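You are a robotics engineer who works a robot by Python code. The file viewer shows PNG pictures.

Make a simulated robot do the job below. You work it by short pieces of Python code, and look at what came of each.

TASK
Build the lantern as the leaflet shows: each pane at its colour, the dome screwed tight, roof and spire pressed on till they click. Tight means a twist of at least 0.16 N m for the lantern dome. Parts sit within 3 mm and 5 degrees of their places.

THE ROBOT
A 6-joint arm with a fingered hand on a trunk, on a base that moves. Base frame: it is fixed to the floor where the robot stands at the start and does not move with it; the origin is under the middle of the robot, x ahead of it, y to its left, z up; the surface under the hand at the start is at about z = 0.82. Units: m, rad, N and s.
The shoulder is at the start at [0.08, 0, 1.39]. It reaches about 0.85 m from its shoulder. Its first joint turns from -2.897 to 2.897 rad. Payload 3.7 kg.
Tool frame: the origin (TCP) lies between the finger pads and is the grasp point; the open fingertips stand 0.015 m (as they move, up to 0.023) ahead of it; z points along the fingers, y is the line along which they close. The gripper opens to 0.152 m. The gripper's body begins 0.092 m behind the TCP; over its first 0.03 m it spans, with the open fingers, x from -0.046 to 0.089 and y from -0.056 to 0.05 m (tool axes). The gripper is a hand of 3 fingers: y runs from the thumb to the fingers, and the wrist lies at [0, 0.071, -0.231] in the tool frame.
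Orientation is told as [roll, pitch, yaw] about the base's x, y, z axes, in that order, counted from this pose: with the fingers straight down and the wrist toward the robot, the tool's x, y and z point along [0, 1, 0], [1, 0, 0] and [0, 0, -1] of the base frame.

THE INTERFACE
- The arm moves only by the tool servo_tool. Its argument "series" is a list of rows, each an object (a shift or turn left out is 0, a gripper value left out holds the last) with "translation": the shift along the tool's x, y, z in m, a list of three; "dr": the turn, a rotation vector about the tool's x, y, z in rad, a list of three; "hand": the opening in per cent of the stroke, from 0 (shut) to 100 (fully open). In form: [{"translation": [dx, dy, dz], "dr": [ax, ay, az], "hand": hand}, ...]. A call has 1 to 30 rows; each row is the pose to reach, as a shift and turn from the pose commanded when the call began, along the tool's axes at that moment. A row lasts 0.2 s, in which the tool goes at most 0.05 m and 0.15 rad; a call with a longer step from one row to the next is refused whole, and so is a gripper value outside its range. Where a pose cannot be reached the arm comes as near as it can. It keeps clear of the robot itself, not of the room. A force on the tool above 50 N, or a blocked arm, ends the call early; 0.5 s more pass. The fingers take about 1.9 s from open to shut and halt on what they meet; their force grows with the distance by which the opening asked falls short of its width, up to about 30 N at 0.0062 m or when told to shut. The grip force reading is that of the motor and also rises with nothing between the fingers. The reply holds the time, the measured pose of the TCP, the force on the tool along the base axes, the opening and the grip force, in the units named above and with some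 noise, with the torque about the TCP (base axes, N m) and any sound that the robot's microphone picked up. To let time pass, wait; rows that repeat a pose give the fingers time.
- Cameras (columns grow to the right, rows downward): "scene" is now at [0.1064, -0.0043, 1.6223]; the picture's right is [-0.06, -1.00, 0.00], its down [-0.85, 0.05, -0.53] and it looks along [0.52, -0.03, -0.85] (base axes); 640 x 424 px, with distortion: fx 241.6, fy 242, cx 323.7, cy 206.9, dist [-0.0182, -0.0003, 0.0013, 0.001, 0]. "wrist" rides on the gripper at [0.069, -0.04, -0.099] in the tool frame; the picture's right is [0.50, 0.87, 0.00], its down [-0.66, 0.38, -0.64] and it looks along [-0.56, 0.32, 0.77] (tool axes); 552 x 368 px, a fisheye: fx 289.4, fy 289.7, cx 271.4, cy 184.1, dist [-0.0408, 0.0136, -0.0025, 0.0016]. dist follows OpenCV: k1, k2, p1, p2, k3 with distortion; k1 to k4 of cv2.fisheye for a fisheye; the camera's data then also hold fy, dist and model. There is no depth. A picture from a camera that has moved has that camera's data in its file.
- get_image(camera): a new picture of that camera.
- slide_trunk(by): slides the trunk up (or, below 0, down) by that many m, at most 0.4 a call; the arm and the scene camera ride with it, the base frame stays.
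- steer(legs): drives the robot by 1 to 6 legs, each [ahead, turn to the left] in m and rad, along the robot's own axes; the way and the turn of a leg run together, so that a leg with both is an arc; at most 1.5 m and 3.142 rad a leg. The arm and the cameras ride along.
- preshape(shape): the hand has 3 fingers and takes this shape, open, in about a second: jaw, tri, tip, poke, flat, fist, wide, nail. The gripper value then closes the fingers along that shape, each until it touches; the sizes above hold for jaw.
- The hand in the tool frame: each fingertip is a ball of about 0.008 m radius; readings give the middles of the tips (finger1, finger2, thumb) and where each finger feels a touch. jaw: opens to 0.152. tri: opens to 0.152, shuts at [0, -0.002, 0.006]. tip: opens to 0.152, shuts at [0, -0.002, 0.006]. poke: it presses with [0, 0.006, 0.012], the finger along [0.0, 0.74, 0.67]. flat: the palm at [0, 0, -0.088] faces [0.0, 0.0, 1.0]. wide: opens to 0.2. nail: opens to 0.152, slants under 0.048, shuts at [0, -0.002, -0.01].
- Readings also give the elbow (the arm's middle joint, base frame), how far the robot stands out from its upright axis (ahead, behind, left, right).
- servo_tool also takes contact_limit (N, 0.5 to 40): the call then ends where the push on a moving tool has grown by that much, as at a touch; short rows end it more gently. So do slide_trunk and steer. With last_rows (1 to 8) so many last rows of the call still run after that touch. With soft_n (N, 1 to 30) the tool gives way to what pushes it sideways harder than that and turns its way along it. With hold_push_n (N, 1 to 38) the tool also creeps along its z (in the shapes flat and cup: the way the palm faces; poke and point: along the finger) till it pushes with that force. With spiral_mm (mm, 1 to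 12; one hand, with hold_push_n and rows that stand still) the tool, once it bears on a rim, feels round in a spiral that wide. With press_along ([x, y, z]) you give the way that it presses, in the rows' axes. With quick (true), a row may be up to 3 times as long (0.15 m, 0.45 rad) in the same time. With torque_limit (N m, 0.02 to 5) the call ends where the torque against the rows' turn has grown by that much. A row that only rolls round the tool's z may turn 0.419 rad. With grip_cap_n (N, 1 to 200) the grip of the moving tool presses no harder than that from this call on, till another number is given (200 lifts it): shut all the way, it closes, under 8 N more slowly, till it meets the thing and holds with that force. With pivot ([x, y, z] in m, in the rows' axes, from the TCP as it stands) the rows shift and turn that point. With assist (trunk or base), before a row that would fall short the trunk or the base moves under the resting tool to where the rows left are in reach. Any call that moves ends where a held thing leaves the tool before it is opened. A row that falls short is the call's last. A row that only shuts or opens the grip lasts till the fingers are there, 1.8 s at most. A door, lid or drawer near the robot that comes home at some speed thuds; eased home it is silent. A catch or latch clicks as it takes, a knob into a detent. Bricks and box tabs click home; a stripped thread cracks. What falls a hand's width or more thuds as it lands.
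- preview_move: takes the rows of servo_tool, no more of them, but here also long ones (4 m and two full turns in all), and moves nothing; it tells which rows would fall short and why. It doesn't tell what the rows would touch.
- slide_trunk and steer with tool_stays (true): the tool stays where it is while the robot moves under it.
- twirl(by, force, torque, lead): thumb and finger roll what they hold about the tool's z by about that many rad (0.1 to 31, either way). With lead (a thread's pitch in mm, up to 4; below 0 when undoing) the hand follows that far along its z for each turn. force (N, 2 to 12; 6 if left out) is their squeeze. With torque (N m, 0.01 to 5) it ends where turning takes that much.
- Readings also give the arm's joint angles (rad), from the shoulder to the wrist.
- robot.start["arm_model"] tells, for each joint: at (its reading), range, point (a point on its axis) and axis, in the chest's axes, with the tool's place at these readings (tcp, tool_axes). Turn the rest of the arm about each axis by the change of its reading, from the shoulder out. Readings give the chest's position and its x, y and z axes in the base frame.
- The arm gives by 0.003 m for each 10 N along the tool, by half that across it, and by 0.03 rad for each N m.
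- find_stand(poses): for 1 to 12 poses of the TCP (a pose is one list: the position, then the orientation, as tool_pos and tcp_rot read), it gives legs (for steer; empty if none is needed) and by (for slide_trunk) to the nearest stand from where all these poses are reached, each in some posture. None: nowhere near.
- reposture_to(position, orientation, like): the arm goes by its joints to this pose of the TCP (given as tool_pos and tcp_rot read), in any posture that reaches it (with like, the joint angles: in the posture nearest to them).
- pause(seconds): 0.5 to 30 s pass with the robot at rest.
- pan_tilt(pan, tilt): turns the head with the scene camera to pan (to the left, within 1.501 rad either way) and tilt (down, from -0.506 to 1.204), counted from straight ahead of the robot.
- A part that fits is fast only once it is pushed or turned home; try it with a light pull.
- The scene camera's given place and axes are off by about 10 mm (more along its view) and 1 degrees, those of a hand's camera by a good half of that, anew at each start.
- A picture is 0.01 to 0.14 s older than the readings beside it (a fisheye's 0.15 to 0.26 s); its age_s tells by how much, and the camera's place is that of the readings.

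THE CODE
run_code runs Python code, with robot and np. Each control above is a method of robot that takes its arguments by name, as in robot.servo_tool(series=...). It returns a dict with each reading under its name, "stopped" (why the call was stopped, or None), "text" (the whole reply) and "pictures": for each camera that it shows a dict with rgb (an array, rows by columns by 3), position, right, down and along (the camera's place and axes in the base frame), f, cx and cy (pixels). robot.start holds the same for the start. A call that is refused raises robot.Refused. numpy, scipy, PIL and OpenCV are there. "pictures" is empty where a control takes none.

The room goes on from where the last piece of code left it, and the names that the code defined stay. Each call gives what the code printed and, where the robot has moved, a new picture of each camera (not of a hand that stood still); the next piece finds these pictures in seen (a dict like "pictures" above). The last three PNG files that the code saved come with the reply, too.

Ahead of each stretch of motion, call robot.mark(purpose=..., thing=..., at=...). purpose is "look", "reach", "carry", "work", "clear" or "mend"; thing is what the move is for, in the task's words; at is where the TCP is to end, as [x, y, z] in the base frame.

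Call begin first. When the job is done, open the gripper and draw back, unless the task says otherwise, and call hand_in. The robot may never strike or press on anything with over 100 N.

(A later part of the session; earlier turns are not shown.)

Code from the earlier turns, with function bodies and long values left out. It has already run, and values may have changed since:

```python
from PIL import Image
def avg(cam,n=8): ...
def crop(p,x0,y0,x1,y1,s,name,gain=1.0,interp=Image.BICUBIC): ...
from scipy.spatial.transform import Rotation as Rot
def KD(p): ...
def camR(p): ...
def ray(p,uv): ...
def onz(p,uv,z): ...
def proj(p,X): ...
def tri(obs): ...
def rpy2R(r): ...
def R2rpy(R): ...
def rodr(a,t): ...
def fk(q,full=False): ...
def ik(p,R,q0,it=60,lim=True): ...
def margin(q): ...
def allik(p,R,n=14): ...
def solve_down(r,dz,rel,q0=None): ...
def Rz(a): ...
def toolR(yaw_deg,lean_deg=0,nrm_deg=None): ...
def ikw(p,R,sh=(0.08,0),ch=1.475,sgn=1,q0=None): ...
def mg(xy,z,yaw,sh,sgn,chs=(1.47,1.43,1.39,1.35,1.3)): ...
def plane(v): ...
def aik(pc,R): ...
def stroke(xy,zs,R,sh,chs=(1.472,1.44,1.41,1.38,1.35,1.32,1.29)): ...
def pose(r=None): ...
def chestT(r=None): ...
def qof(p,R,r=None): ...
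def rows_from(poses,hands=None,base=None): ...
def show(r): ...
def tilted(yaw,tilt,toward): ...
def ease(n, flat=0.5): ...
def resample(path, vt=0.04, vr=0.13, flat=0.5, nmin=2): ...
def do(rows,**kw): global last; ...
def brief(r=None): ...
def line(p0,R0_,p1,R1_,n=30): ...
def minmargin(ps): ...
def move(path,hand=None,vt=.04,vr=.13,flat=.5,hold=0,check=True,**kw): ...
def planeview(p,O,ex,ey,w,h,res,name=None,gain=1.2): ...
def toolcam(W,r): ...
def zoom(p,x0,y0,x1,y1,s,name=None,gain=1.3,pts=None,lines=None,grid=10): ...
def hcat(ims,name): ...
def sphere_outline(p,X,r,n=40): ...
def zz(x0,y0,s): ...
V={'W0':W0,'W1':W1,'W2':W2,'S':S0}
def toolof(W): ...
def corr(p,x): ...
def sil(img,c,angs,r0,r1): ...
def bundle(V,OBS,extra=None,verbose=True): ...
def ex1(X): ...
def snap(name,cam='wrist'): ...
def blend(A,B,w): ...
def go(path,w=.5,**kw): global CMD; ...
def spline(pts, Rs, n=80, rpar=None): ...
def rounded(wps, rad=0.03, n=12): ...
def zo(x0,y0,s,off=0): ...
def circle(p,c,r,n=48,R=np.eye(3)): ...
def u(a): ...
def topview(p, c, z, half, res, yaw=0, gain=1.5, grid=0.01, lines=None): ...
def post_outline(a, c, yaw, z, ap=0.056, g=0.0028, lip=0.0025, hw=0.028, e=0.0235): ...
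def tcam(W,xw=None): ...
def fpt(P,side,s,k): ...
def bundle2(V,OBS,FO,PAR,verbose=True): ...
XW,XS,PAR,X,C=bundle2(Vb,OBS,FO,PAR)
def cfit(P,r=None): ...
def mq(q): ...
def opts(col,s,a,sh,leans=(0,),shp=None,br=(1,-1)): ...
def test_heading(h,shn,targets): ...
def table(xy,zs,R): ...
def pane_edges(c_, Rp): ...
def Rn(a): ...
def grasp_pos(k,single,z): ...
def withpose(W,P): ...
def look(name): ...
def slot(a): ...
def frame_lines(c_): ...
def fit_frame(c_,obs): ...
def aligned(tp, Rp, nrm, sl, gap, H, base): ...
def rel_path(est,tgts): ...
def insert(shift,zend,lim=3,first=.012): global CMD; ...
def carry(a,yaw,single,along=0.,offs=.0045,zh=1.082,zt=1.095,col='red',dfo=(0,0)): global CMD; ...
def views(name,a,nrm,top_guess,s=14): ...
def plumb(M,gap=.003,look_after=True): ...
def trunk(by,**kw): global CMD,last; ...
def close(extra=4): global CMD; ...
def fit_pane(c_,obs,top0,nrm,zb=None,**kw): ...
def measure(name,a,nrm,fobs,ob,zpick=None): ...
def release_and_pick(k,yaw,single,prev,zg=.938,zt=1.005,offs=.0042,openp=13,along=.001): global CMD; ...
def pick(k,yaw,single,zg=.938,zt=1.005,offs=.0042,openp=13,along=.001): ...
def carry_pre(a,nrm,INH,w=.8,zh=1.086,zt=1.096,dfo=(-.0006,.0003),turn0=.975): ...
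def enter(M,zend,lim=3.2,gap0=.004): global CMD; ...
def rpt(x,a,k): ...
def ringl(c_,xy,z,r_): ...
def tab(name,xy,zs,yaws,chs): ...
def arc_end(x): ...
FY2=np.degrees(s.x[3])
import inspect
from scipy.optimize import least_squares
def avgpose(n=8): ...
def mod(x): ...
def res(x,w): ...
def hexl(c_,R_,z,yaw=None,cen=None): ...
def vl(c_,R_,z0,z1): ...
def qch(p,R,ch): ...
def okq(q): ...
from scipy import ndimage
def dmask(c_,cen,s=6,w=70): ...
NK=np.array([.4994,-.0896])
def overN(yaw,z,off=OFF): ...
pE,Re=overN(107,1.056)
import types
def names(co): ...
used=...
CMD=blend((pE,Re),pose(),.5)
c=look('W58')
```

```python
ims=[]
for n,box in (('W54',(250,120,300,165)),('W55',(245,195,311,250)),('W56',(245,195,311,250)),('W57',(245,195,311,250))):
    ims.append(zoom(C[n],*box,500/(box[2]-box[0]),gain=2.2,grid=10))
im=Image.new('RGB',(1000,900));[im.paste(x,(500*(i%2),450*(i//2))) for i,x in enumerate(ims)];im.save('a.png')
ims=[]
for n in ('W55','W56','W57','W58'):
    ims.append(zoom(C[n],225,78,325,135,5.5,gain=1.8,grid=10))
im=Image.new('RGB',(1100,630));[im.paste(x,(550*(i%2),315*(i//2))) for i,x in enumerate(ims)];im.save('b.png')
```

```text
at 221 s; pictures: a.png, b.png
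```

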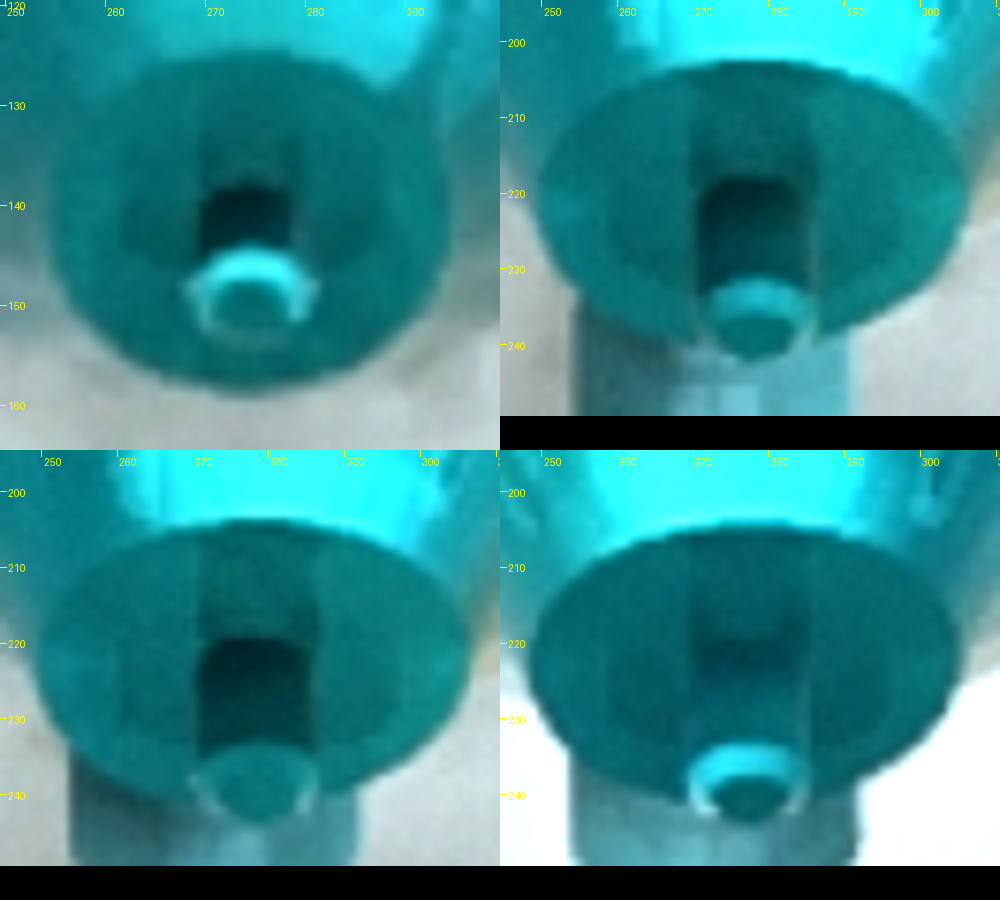

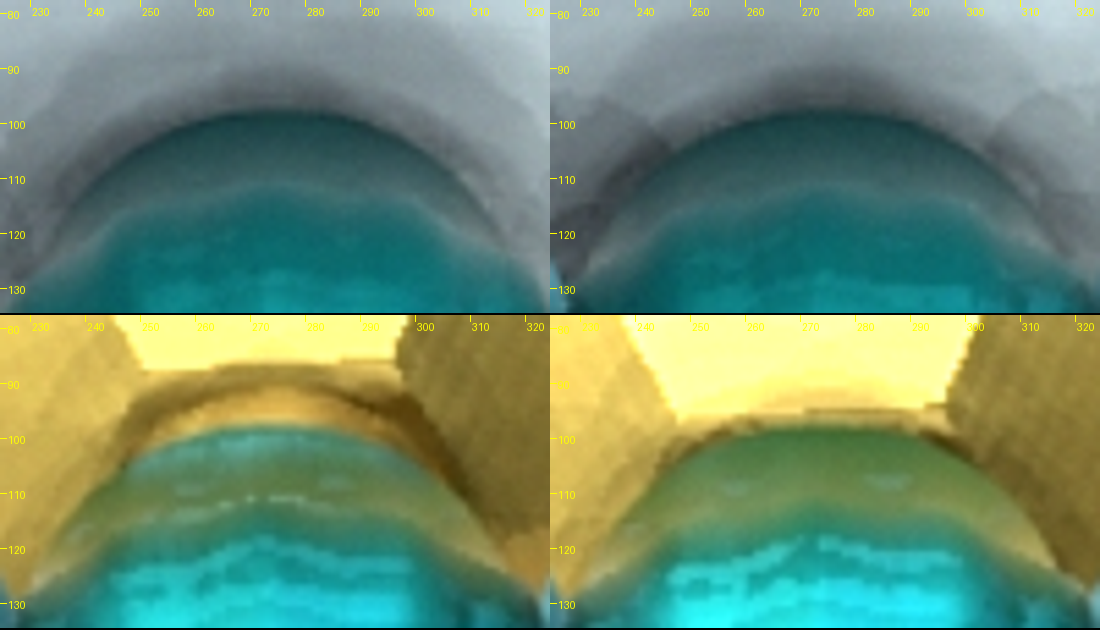

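```python
# top disc: extremes (left,right,top,bottom)
disc={'W54':(254.3,294.5,124.3,159),'W55':(249.2,306.5,202.2,240.6),'W56':(249.2,306.8,203.5,242),'W57':(248.3,305.8,203.9,242.3)}
def ext(c_,X,r_):
    uv=circle(c_,X,r_,n=200);return np.array([uv[:,0].min(),uv[:,0].max(),uv[:,1].min(),uv[:,1].max()])
s1=least_squares(lambda x:np.r_[ext(C['W54'],x[:3],x[3])-disc['W54'],ext(C['W55'],x[:3],x[3])-disc['W55']],[.7076,.3531,.881,.011]);print('disc',s1.x,s1.fun.round(1))
print('pin',tri([(C['W54'],np.array([274.4,150.3])),(C['W55'],np.array([278.2,239]))]))
DAX=s1.x[:2];DZT=s1.x[2];DRT=s1.x[3]
col=np.array([[236,117.5],[240,111.5],[250,103],[260,99],[275,97.2],[290,99.5],[300,104.5],[310,113]])
P=onz(C['W55'],col,.821);print('collar r',np.linalg.norm(P[:,:2]-DAX,axis=1))
for n in ('W55','W56','W57'):
    tp,tR=toolof(V[n]);hz=DZT-toolof(V['W55'])[0][2]
    s2=least_squares(lambda x:ext(C[n],np.r_[x,tp[2]+hz],DRT)-disc[n],tp[:2]);print(n,'top in tool',tR.T@np.r_[s2.x-tp[:2],hz]*1e3,s2.x,s2.fun.round(1))
def rooffit(c_,pts,x0=None):
    # pts: list of (uv, corner index k, 's' or 'h')
    def f(x):
        X=[np.r_[x[:2]+(.0766 if t=='s' else .0256)*u(x[3]+30+60*k),x[2]+(0 if t=='s' else .026)] for uv,k,t in pts]
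        return (proj(c_,X)-np.array([p[0] for p in pts])).ravel()
    s_=least_squares(f,np.r_[NK,.9722,FY2]);return s_.x,s_.fun.round(1)
zoom(C['W57'],160,0,400,140,5,'a.png',gain=1.0);zoom(C['W58'],160,0,400,140,5,'b.png',gain=1.0)
```

```text
disc [0.7078 0.3538 0.8804 0.0109] [ 0.1  0.5  0.2 -0.2 -0.2 -0.2  0.   0. ]
pin (array([0.7079, 0.3537, 0.8884]), [[0.2, -0.0], [-0.3, 0.0]])
collar r [0.0247 0.0252 0.0257 0.0256 0.0254 0.0253 0.0248 0.0245]
W55 top in tool [ -0.2479   1.3308 -24.5381] [0.7077 0.3538] [ 0. -0. -0.  0.]
W56 top in tool [ -0.8429   1.7608 -24.5359] [0.708  0.3539] [ 0.3 -0.3  0.2 -0.3]
W57 top in tool [ -1.1955   1.5433 -24.5452] [ 0.5007 -0.0884] [ 0.3 -0.3  0.1 -0.2]
at 221 s; pictures: a.png, b.png
```

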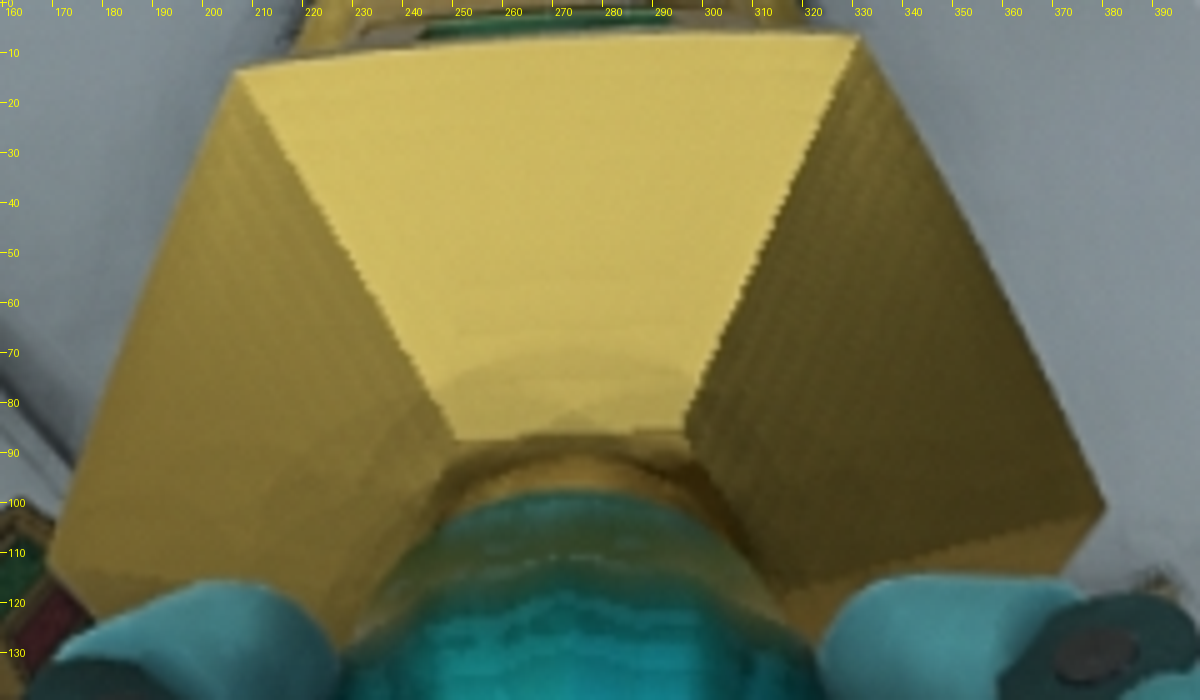

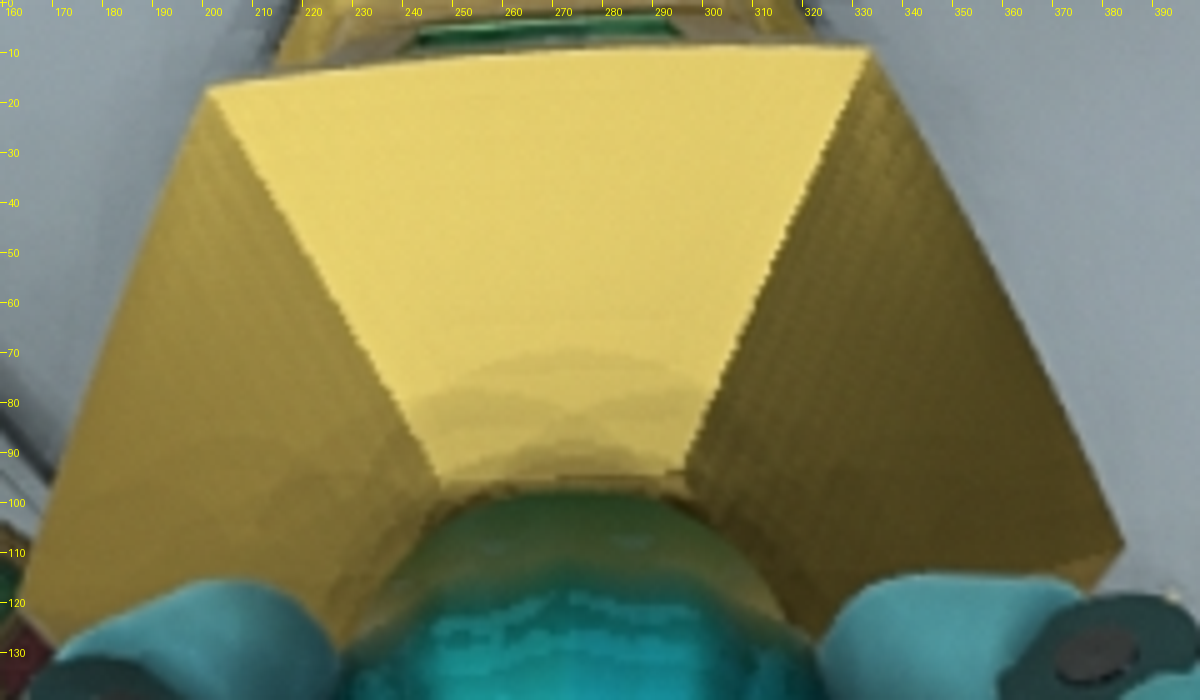

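```python
for n,pts in (('W57',[((205.8,13.5),4,'s'),((331.3,6.2),3,'s'),((380.3,100.7),2,'s'),((168.2,112),5,'s'),((250.3,87.3),4,'h'),((295.8,85.2),3,'h')]),
              ('W58',[((200.5,16.6),4,'s'),((333.7,8.4),3,'s'),((384.3,108),2,'s'),((162.3,121),5,'s'),((247.6,96),4,'h'),((296,93.6),3,'h')])):
    x,f=rooffit(C[n],pts);tp,tR=toolof(V[n]);print(n,x,f,'tp',tp,'\n  neck top in tool',tR.T@(np.r_[x[:2],x[2]+.04]-tp)*1e3)
colp={'W55':col}
for n in ('W55',):
    tp,tR=toolof(V[n])
    for zt in (.819,.821,.823):
        P=onz(C[n],col,zt)[:,:2];s_=least_squares(lambda x:np.linalg.norm(P-x[:2],axis=1)-x[2],np.r_[DAX,.024]);print(zt,s_.x,tR.T@(np.r_[s_.x[:2],zt]-tp)*1e3)
```

```text
W57 [ 0.4992 -0.0896  0.9728 -9.0964] [ 0.2  0.  -0.2  0.2  0.7  0.4  0.1 -0.   0.1 -0.1 -0.6 -0.3] tp [ 0.5    -0.0903  1.0565] 
  neck top in tool [ 0.4479  0.8911 43.7122]
W58 [ 0.5004 -0.0903  0.9772 -8.988 ] [-0.1  0.2 -0.3  0.2  1.   0.5  0.3 -0.5  0.  -0.  -0.7 -0.3] tp [ 0.5002 -0.0909  1.0491] 
  neck top in tool [-0.4106  0.5121 31.9589]
0.819 [0.7079 0.3526 0.0235] [ 0.4624  0.1224 36.8547]
0.821 [0.7076 0.3514 0.0232] [ 1.4754 -0.5103 34.8537]
0.823 [0.7074 0.3503 0.0228] [ 2.4883 -1.1429 32.8527]
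at 221 s; pictures: none, as the robot has not moved
```

```python
robot.mark(purpose='work',thing='dome',at=[.4998,-.0906,1.034])
r=do([{}]*9,hold_push_n=5,grip_cap_n=22);brief(r);print(r['fingertips'])
CMD=(np.r_[CMD[0][:2],pose()[0][2]],CMD[1])
c=look('W59')
zoom(c,160,0,400,260,4,'a.png',gain=1.0,lines=[hexl(c,.0766,.9725,cen=NK),hexl(c,.0256,.9985,cen=NK)])
```

```text
t 223.6 stop None pos [ 0.5008 -0.0913  1.0447] rpy [  0.11   0.17 107.2 ] F [-3.0, 1.6, 3.8] T [0.08, 0.03, -0.02] w 0.051 g 22.8 
  q [1.44, 0.44, 0.0, 1.637, -0.206, -1.408, -2.862] chest [0.1625, 0.2846, 1.4735] {'mean force': [-2.09, 1.56, 2.63], 'touch': [[0.0236, 0.0135, 0.0063], [-0.0242, 0.015, 0.0062], [-0.0012, -0.027, 0.0056]], "joints allow a turn about the tool's z of": [1.396, 0.0]}
[[0.0276, 0.016, 0.0055], [-0.0293, 0.0174, 0.0054], [0.0001, -0.0319, 0.0051]]
at 224 s; pictures: scene, wrist, a.png
```

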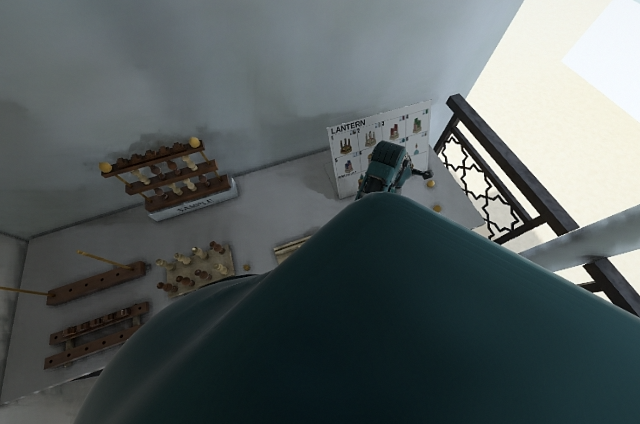

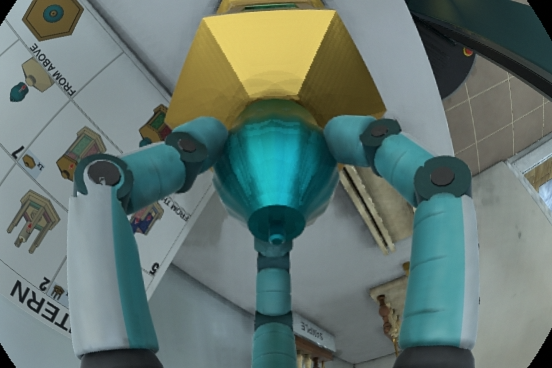

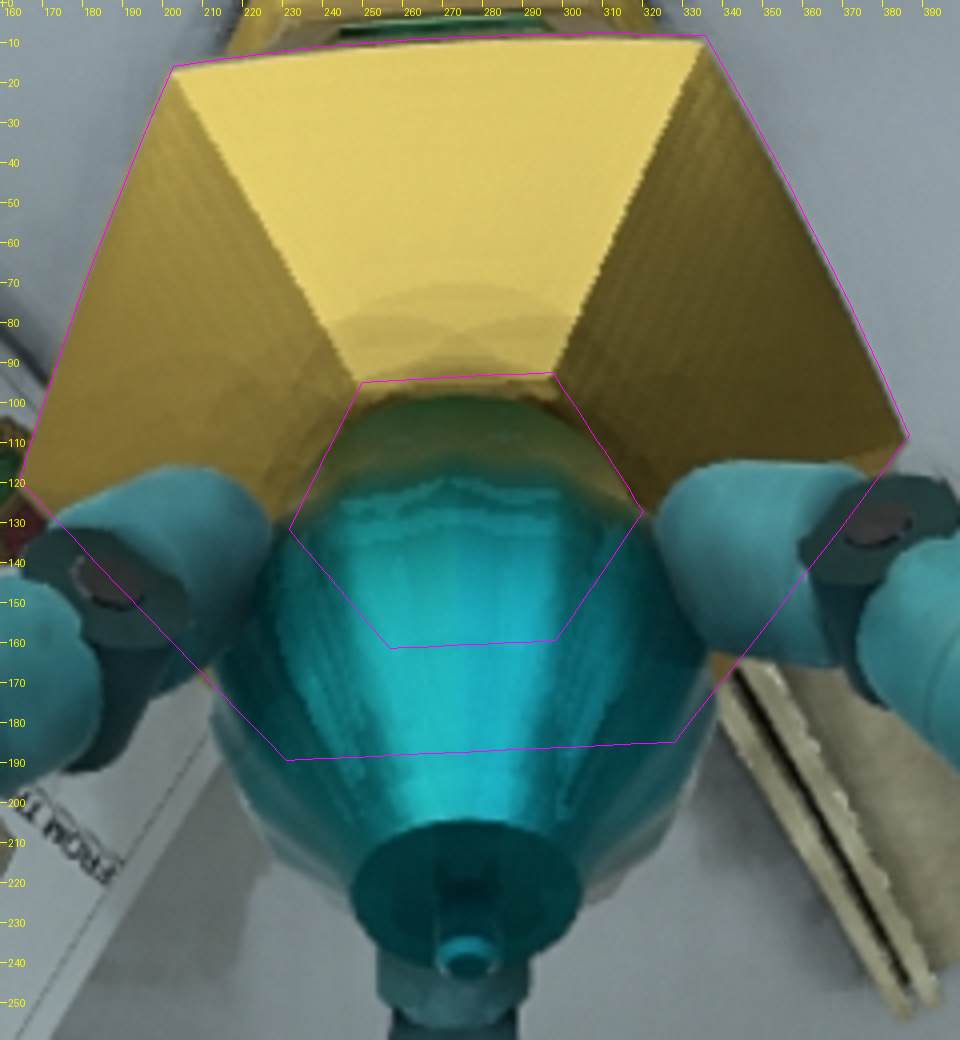

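```python
def turnrows(deg,piv=np.array([-.0005,.0008,0]),shift=np.zeros(3),step=.14,pre=0,post=0,flat=.7):
    a=np.radians(deg);n=2
    while np.diff(np.r_[0,ease(n,flat)]).max()*abs(a)>step: n+=1
    rows=[]
    for th in [0]*pre+list(ease(n,flat)*a)+[a]*post:
        Rz=Rot.from_rotvec([0,0,th]).as_matrix();rows.append({'translation':(shift+piv-Rz@piv).tolist(),'dr':[0,0,float(th)]})
    return rows
rows=turnrows(76,shift=CMD[1].T@np.array([-.0008,.0006,0]),pre=3,post=3)
print(len(rows),robot.preview_move(series=rows)['text'][:200])
r=do(rows,hold_push_n=5,torque_limit=.15);brief(r);print(r['fingertips']);CMD=pose()
c=look('W60')
zoom(c,160,0,400,260,4,'a.png',gain=1.0,lines=[hexl(c,.0766,.9725,cen=NK),hexl(c,.0256,.9985,cen=NK)])
```

```text
17 every row is in reach
fingertips at the last pose, as now bent (base frame): [[0.498, -0.057, 1.037], [0.529, -0.106, 1.036], [0.472, -0.106, 1.036]]
t 227.5 stop None pos [ 0.4984 -0.0899  1.0435] rpy [-0.46 -0.06 31.05] F [-0.9, -1.0, 3.5] T [0.0, 0.01, 0.05] w 0.0509 g 22.2 
  q [1.342, 0.653, 0.0, 1.25, -0.744, -1.925, -1.658] chest [0.1629, 0.2843, 1.4735] {'mean force': [-1.77, -0.62, 4.04], 'touch': [[0.0242, 0.0135, 0.006], [-0.0248, 0.0139, 0.0062], [-0.0015, -0.0266, 0.0064]], "joints allow a turn about the tool's z of": [0.175, -1.396]}
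[[0.0276, 0.016, 0.0055], [-0.0293, 0.0174, 0.0054], [0.0001, -0.0319, 0.0051]]
at 227 s; pictures: scene, wrist, a.png
```

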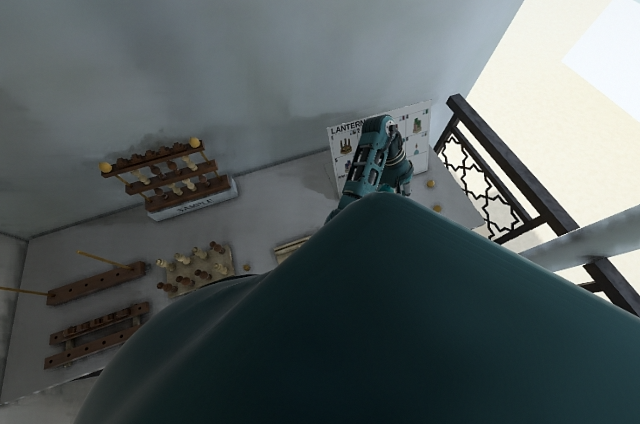

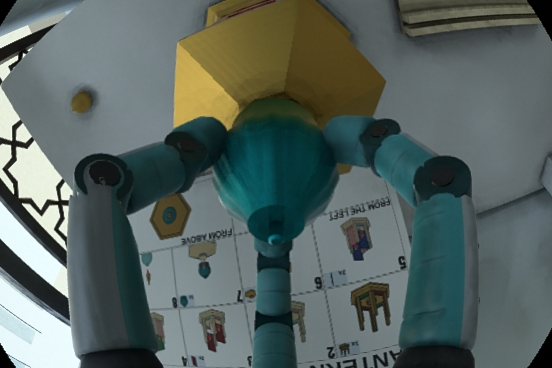

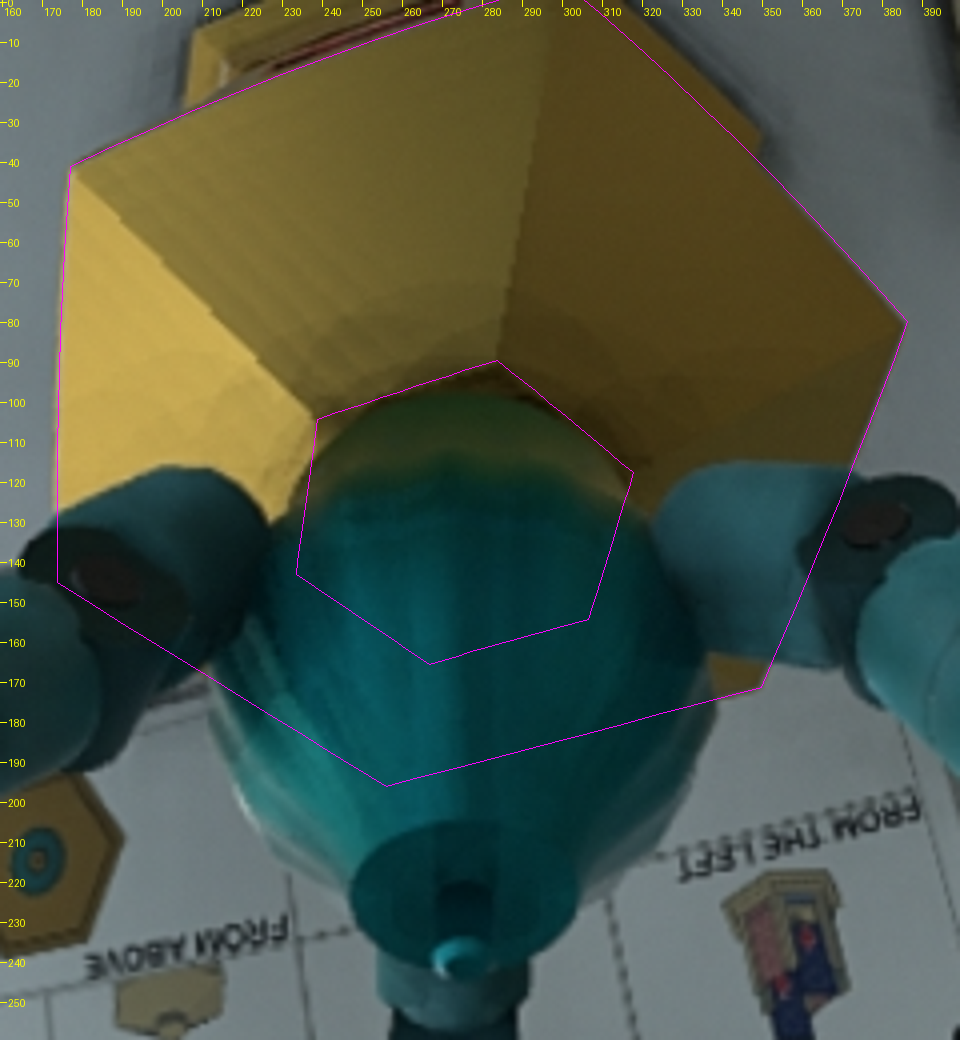

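```python
def roofedges(x):
    cx,cy,z,yw=x;cn=np.array([cx,cy]);E=[]
    S=[np.r_[cn+.0768*u(yw+30+60*k),z] for k in range(7)];H=[np.r_[cn+.0256*u(yw+30+60*k),z+.026] for k in range(7)]
    for k in range(6):
        E.append((S[k],S[k+1],'s'));E.append((S[k],H[k]+(S[k]-H[k])*.15,'r'));E.append((H[k],H[k+1],'h'))
    return E
def goldmask(rgb):
    a=ndimage.gaussian_filter(rgb.astype(float),(.6,.6,0));return (a[...,0]-a[...,2])/(a[...,0]+a[...,2]+10)>.22
def tealmask(rgb):
    a=ndimage.gaussian_filter(rgb.astype(float),(.6,.6,0));return ndimage.binary_dilation((a[...,1]-a[...,0])/(a[...,1]+a[...,0]+10)>.06,iterations=4)
def autoroof(n,x0=None,show=None):
    c_=C[n];rgb=c_['rgb'].astype(float);lum=np.log(ndimage.gaussian_filter(rgb,(.5,.5,0))+8);gm=goldmask(c_['rgb']);tm=tealmask(c_['rgb'])
    x=np.array(x0 if x0 is not None else [*NK,.9725,FY2]);cp=c_['position']
    for it,wd in enumerate((5,2.5,1.5)):
        obs=[]
        for ei,(A_,B_,t) in enumerate(roofedges(x)):
            if t=='s':
                mid=(A_+B_)/2;nr=mid[:2]-x[:2];nr/=np.linalg.norm(nr)
                if (cp[:2]-mid[:2])@nr>-.004: continue   # the skirt's side shows there
            for s_ in np.linspace(.08,.92,14):
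                X=A_+(B_-A_)*s_;uv,uv2=proj(c_,[X,X+(B_-A_)*.01]);tn=(uv2-uv)/np.linalg.norm(uv2-uv);nn=np.array([-tn[1],tn[0]])
                if not(6<uv[0]<545 and 6<uv[1]<360): continue
                iu=uv.round().astype(int)
                if tm[iu[1],iu[0]] or not gm[iu[1]-3:iu[1]+4,iu[0]-3:iu[0]+4].any(): continue
                if np.hypot(uv[0]-274,uv[1]-165)<72 and t!='h' : continue
                if t=='h' and uv[1]>100: continue
                ds=np.arange(-wd-1,wd+1.01,.25);pr=0
                for o in (-1,0,1):
                    Q=uv+tn*o+ds[:,None]*nn;pr=pr+np.stack([ndimage.map_coordinates(ndimage.gaussian_filter(rgb[...,j],0),[Q[:,1],Q[:,0]],order=1) for j in range(3)],1)/3
                gr=np.linalg.norm(pr[4:]-pr[:-4],axis=1);dd=ds[2:-2];j=gr.argmax()
                if gr[j]<5 or j in(0,len(gr)-1): continue
                w_=np.clip(gr-gr[j]*.6,0,None)*(abs(dd-dd[j])<1.3);obs.append((ei,s_,uv+nn*(w_@dd/w_.sum()),nn))
        def f(x):
            E=roofedges(x);X=np.array([E[e][0]+(E[e][1]-E[e][0])*s_ for e,s_,_,_ in obs])
            return ((proj(c_,X)-np.array([o[2] for o in obs]))*np.array([o[3] for o in obs])).sum(1)
        s2=least_squares(f,x,loss='soft_l1',f_scale=.3,x_scale=[1e-3,1e-3,1e-3,1]);x=s2.x
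    tp,tR=toolof(V[n]);nt=tR.T@(np.r_[x[:2],x[2]+.04]-tp)*1e3
    print(n,'roof',x,'n',len(obs),'rms',np.std(s2.fun).round(2),'neck top in tool',nt.round(2))
    if show: zoom(c_,150,0,410,230,4,show,gain=1.2,pts=[o[2] for o in obs])
    return x,nt
for n in ('W53','W57','W59'): autoroof(n)
autoroof('W58',[*NK,.976,FY2]);autoroof('W60',show='a.png')
```

```text
W53 roof [ 0.4995 -0.0891  0.9726 -9.1115] n 100 rms 0.3 neck top in tool [-1.67  1.52 48.36]
W57 roof [ 0.4993 -0.0891  0.9723 -9.1277] n 95 rms 0.21 neck top in tool [ 0.24  1.35 44.22]
W59 roof [ 0.5004 -0.0891  0.9727 -9.14  ] n 66 rms 0.21 neck top in tool [-0.63  1.67 32.02]
W58 roof [ 0.5008 -0.0899  0.9765 -9.1554] n 68 rms 0.23 neck top in tool [-0.92  0.83 32.65]
W60 roof [ 0.4997 -0.0902  0.9723 -9.283 ] n 54 rms 0.19 neck top in tool [-0.77  0.86 31.4 ]
at 227 s; pictures: a.png
```

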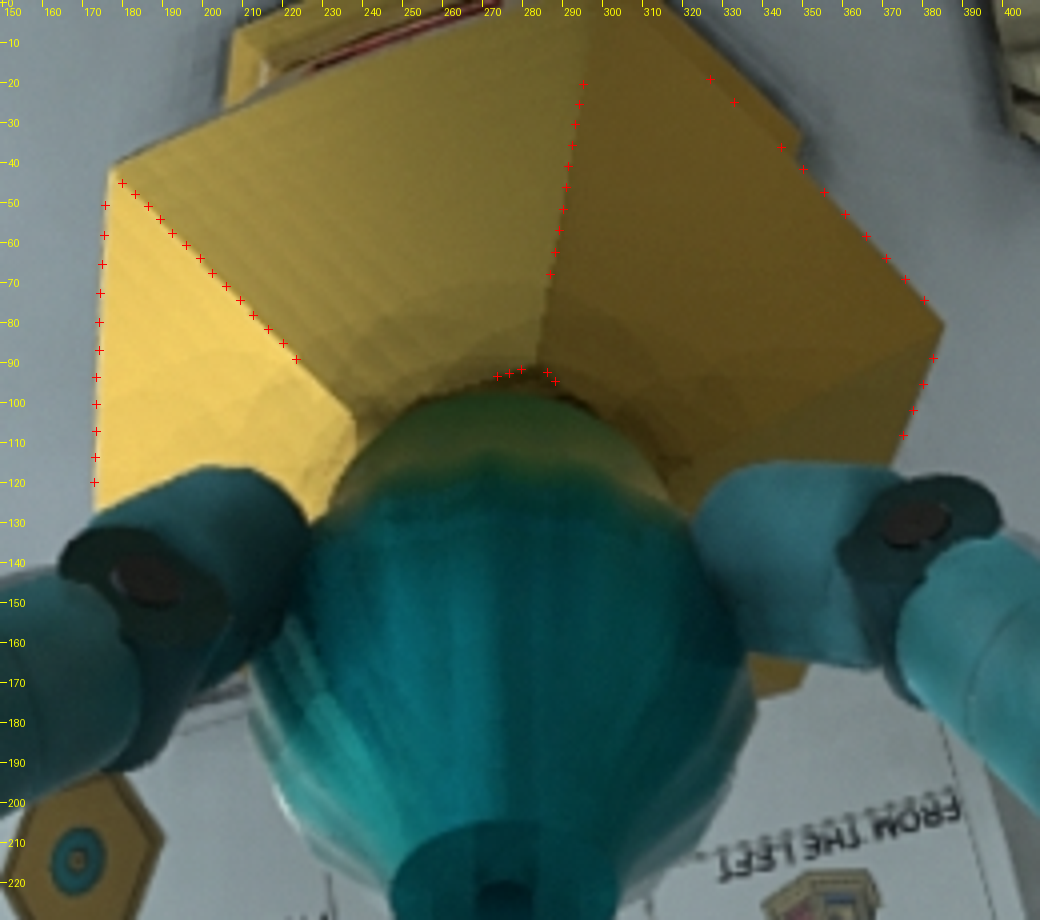

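```python
def yawnow(): return np.degrees(R2rpy(pose()[1])[2])
def regrip(to=110,shift=np.zeros(3),cap=10,level=None):
    global CMD
    a=np.radians(YW-to);n=2
    while np.diff(np.r_[0,ease(n,.4)]).max()*abs(a)>.3: n+=1
    t=np.array(shift,float).tolist()
    rows=[{'translation':t,'hand':46}]*2+[{'translation':t,'dr':[0,0,float(th)]} for th in ease(n,.4)*a]+[{'translation':t,'dr':[0,0,float(a)],'hand':0}]*2
    r=do(rows,grip_cap_n=cap);brief(r);print(r['fingertips']);CMD=pose();return r
YW=31.1
r=regrip(110,[-.0007,.0003,-.002]);YW=110
c=look('W61');autoroof('W61')
zoom(c,160,0,400,260,4,'a.png',gain=1.0)
```

```text
t 231.2 stop None pos [ 0.5    -0.0912  1.0436] rpy [  0.17   0.17 109.89] F [-0.2, -0.8, -0.7] T [-0.04, -0.01, -0.05] w 0.0528 g 10.5 
  q [1.447, 0.431, 0.0, 1.649, -0.173, -1.398, -2.909] chest [0.1639, 0.2828, 1.4733] {'mean force': [-0.59, 0.6, 0.3], 'touch': [[0.0247, 0.0133, 0.0059], [-0.0253, 0.0135, 0.0057], [-0.0015, -0.0283, 0.0063]], "joints allow a turn about the tool's z of": [1.571, 0.0]}
[[0.0303, 0.0159, 0.0066], [-0.0294, 0.0169, 0.0054], [0.0003, -0.0342, 0.0061]]
W61 roof [ 0.4997 -0.0902  0.9728 -9.0856] n 64 rms 0.23 neck top in tool [ 0.04  1.09 30.76]
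at 231 s; pictures: scene, wrist, a.png
```

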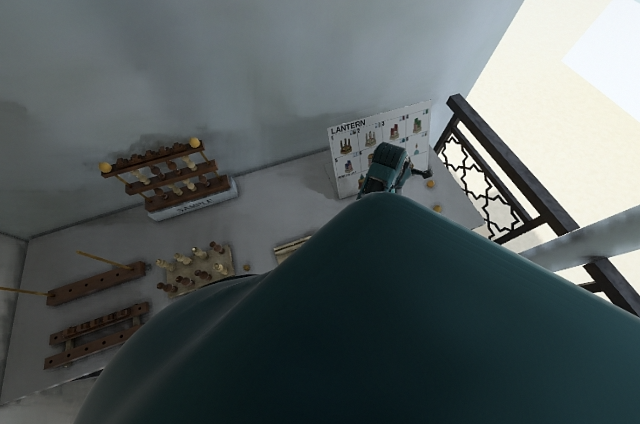

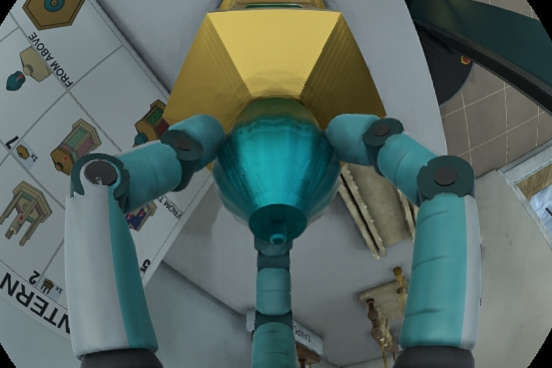

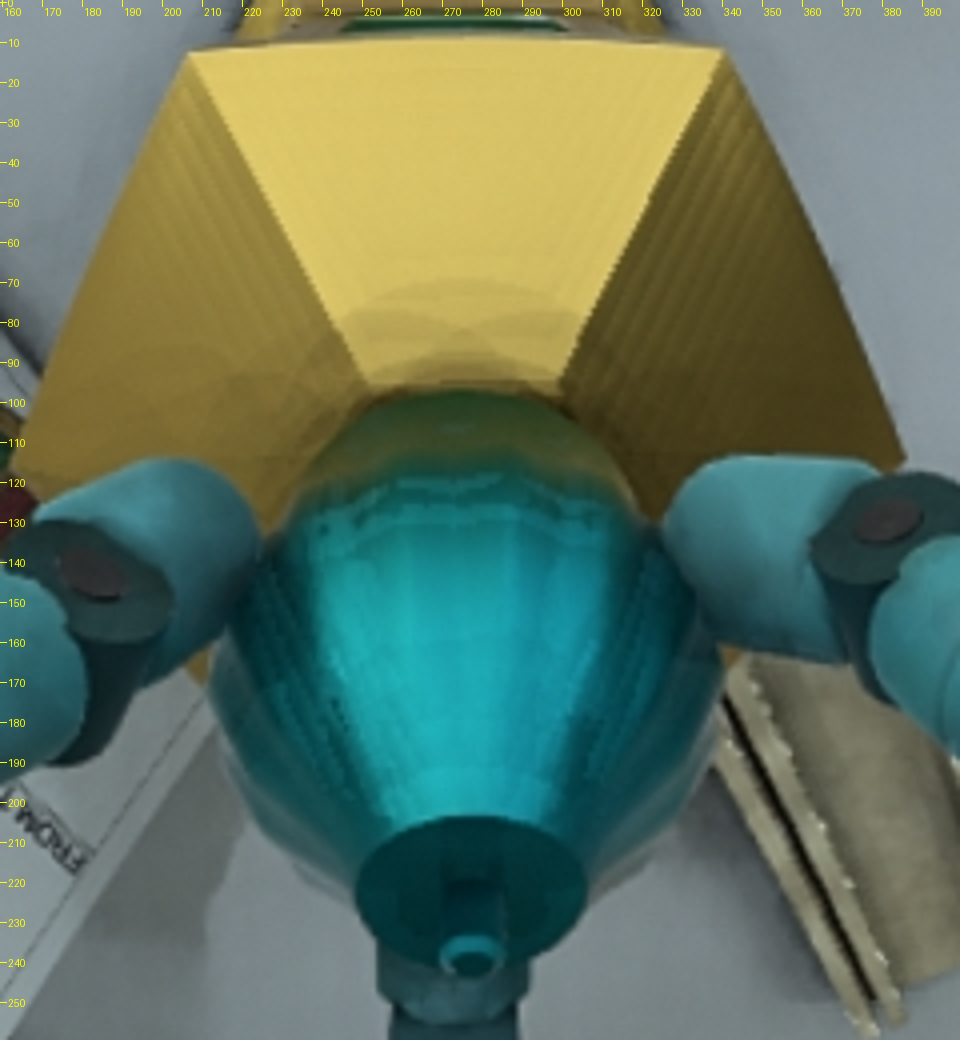

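```python
def screw(to=27,lim=.12,push=3,step=.14,piv=np.array([0,.0006,0]),post=1,**kw):
    global YW,CMD
    rows=turnrows(YW-to,piv=piv,step=step,pre=0,post=post)
    r=do(rows,hold_push_n=push,torque_limit=lim,**kw);brief(r);CMD=pose()
    YW=yawnow() if r['stopped'] else to
    return r
r=screw()
c=look('W62');autoroof('W62')
zoom(c,160,0,400,260,4,'a.png',gain=1.3)
```

```text
t 234.2 stop None pos [ 0.4983 -0.0912  1.0415] rpy [-0.34  0.06 26.81] F [-1.2, -1.6, 3.0] T [-0.02, 0.04, 0.02] w 0.0529 g 9.9 
  q [1.344, 0.672, 0.0, 1.208, -0.742, -1.955, -1.588] chest [0.1635, 0.2825, 1.4733] {'touch': [[0.0242, 0.0135, 0.0055], [-0.0253, 0.0131, 0.0068], [-0.0016, -0.0272, 0.0065]], "joints allow a turn about the tool's z of": [0.0, -1.396]}
W62 roof [ 0.499  -0.0913  0.9719 -9.5316] n 48 rms 0.23 neck top in tool [-0.24  0.42 29.75]
at 234 s; pictures: scene, wrist, a.png
```

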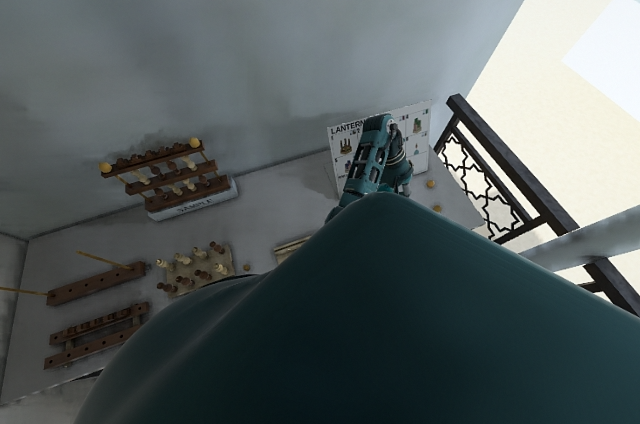

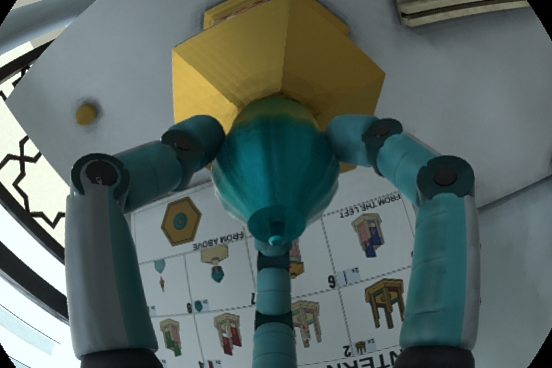

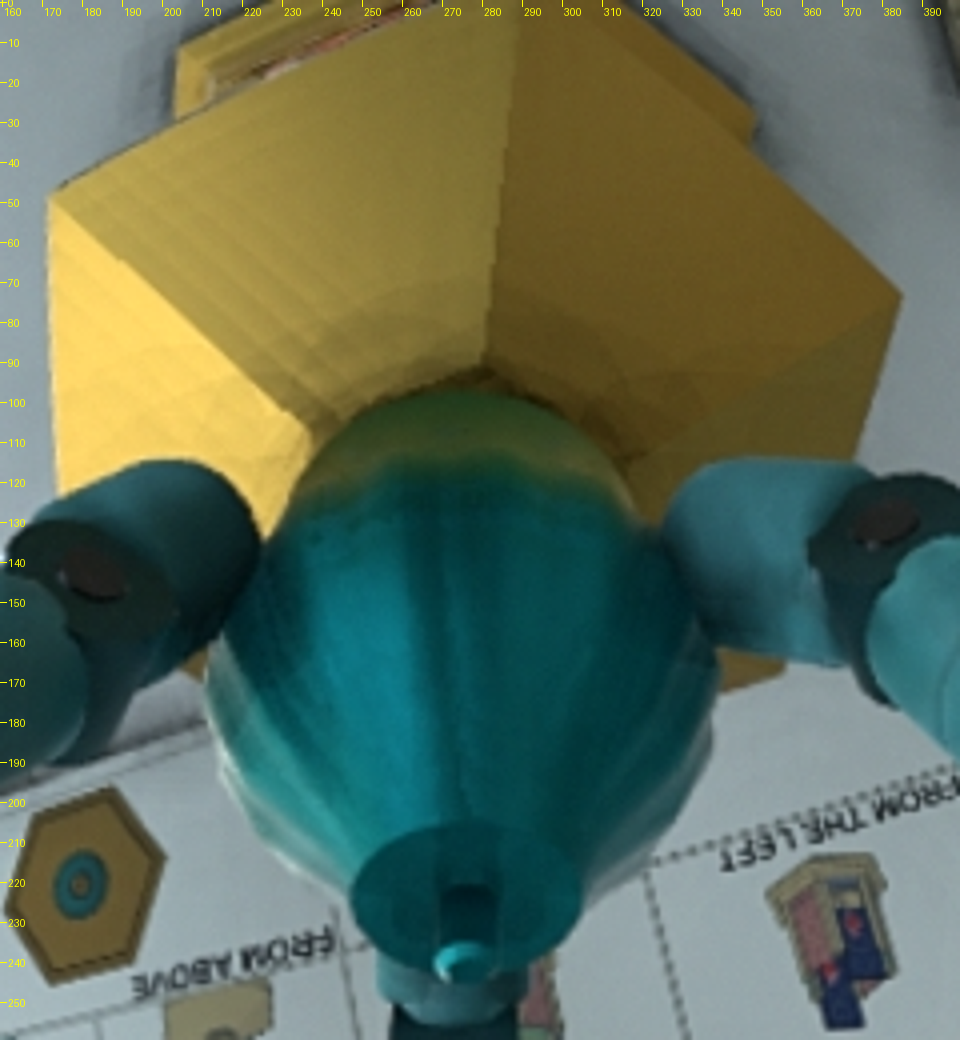

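```python
WN=[62];NT=[autoroof('W62')[1]]
def meas():
    WN[0]+=1;n='W%d'%WN[0];look(n);x,nt=autoroof(n);NT.append(nt);return n
def cycle(dz=-.0016,**kw):
    global YW
    nt=NT[-1];sh=np.clip(np.array([nt[0],nt[1]-.6])*1e-3*.7,-.001,.001)
    regrip(110,[sh[0],sh[1],dz]);YW=110;meas()
    r=screw(**kw);meas();return r
for i in range(3):
    r=cycle()
    if r['stopped'] or r.get('heard'): break
zoom(C['W%d'%WN[0]],160,0,400,260,4,'a.png',gain=1.3)
```

```text
W62 roof [ 0.499  -0.0913  0.9719 -9.5316] n 48 rms 0.23 neck top in tool [-0.24  0.42 29.75]
t 237.7 stop None pos [ 0.4987 -0.0908  1.0416] rpy [  0.17   0.06 110.18] F [0.6, 0.7, 0.8] T [-0.02, 0.0, -0.01] w 0.0525 g 10.0 
  q [1.449, 0.429, 0.0, 1.648, -0.168, -1.398, -2.915] chest [0.1642, 0.2826, 1.4733] {'mean force': [0.38, 0.31, 0.22], 'touch': [[0.0249, 0.0127, 0.0057], [-0.0243, 0.0144, 0.006], [0.0011, -0.0283, 0.0061]], "joints allow a turn about the tool's z of": [1.571, 0.0]}
[[0.0295, 0.0165, 0.0064], [-0.0294, 0.0169, 0.0054], [-0.0004, -0.0329, 0.0062]]
W63 roof [ 0.4991 -0.0898  0.9715 -9.006 ] n 62 rms 0.28 neck top in tool [-0.67  0.77 30.38]
t 240.5 stop None pos [ 0.4991 -0.0894  1.0424] rpy [-0.29  0.06 26.99] F [2.7, -1.1, 2.9] T [0.01, 0.02, 0.03] w 0.0526 g 10.0 
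  q [1.346, 0.668, 0.0, 1.208, -0.74, -1.953, -1.588] chest [0.1639, 0.2829, 1.4733] {'touch': [[0.0264, 0.0124, 0.0058], [-0.0235, 0.0137, 0.0055], [0.0008, -0.0278, 0.0054]], "joints allow a turn about the tool's z of": [0.0, -1.396]}
W64 roof [  0.5     -0.0899   0.9733 -11.0123] n 43 rms 0.21 neck top in tool [-0.51  0.6  28.85]
t 244.0 stop None pos [ 0.4993 -0.0896  1.0429] rpy [  0.11   0.11 110.01] F [-0.9, -0.4, 0.9] T [0.01, 0.01, 0.0] w 0.0517 g 9.6 
  q [1.449, 0.428, 0.0, 1.651, -0.169, -1.396, -2.913] chest [0.1643, 0.2825, 1.4733] {'mean force': [0.51, -0.43, -0.26], 'touch': [[0.0244, 0.0156, 0.0062], [-0.024, 0.0149, 0.0062], [0.0005, -0.0269, 0.0058]], "joints allow a turn about the tool's z of": [1.571, 0.0]}
[[0.0284, 0.0174, 0.0056], [-0.0305, 0.0173, 0.0061], [-0.0004, -0.0329, 0.0062]]
W65 roof [ 0.5006 -0.0889  0.9728 -9.0556] n 58 rms 0.25 neck top in tool [-1.46  0.52 29.99]
t 246.9 stop None pos [ 0.4983 -0.0883  1.0408] rpy [-0.17 -0.23 26.81] F [0.8, -0.7, 3.1] T [0.01, -0.01, 0.02] w 0.0521 g 10.0 
  q [1.347, 0.668, 0.0, 1.208, -0.737, -1.953, -1.588] chest [0.1638, 0.2831, 1.4733] {'touch': [[0.0241, 0.0148, 0.0052], [-0.0253, 0.0146, 0.0059], [-0.0005, -0.0264, 0.0057]], "joints allow a turn about the tool's z of": [0.0, -1.396]}
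W66 roof [  0.5     -0.0887   0.9727 -10.3201] n 43 rms 0.23 neck top in tool [-0.83  1.29 28.19]
t 250.4 stop None pos [ 0.499  -0.0894  1.0412] rpy [  0.23   0.11 109.95] F [0.1, 1.4, 0.7] T [0.03, -0.03, 0.01] w 0.0527 g 10.3 
  q [1.449, 0.428, 0.0, 1.648, -0.173, -1.395, -2.913] chest [0.1642, 0.283, 1.4733] {'mean force': [0.2, 0.45, 0.24], 'touch': [[0.0237, 0.0136, 0.0052], [-0.0262, 0.013, 0.0053], [-0.0007, -0.0278, 0.0062]], "joints allow a turn about the tool's z of": [1.571, 0.0]}
[[0.0288, 0.0178, 0.0045], [-0.0305, 0.0173, 0.0061], [-0.0001, -0.0346, 0.0055]]
W67 roof [ 0.4999 -0.0886  0.9719 -9.0979] n 60 rms 0.25 neck top in tool [-1.12  0.64 29.29]
t 253.5 stop None pos [ 0.4996 -0.0896  1.0395] rpy [-0.11  0.17 26.81] F [1.2, 1.8, 3.6] T [0.02, -0.02, 0.04] w 0.0529 g 10.4 
  q [1.344, 0.672, 0.0, 1.199, -0.742, -1.953, -1.585] chest [0.1653, 0.2844, 1.4729] {'touch': [[0.0238, 0.0143, 0.0059], [-0.0262, 0.0139, 0.0058], [-0.0013, -0.0282, 0.006]], "joints allow a turn about the tool's z of": [0.0, -1.396]}
W68 roof [ 0.5004 -0.0903  0.9717 -9.1918] n 43 rms 0.34 neck top in tool [-0.92  0.55 27.98]
at 254 s; pictures: scene, wrist, a.png
```

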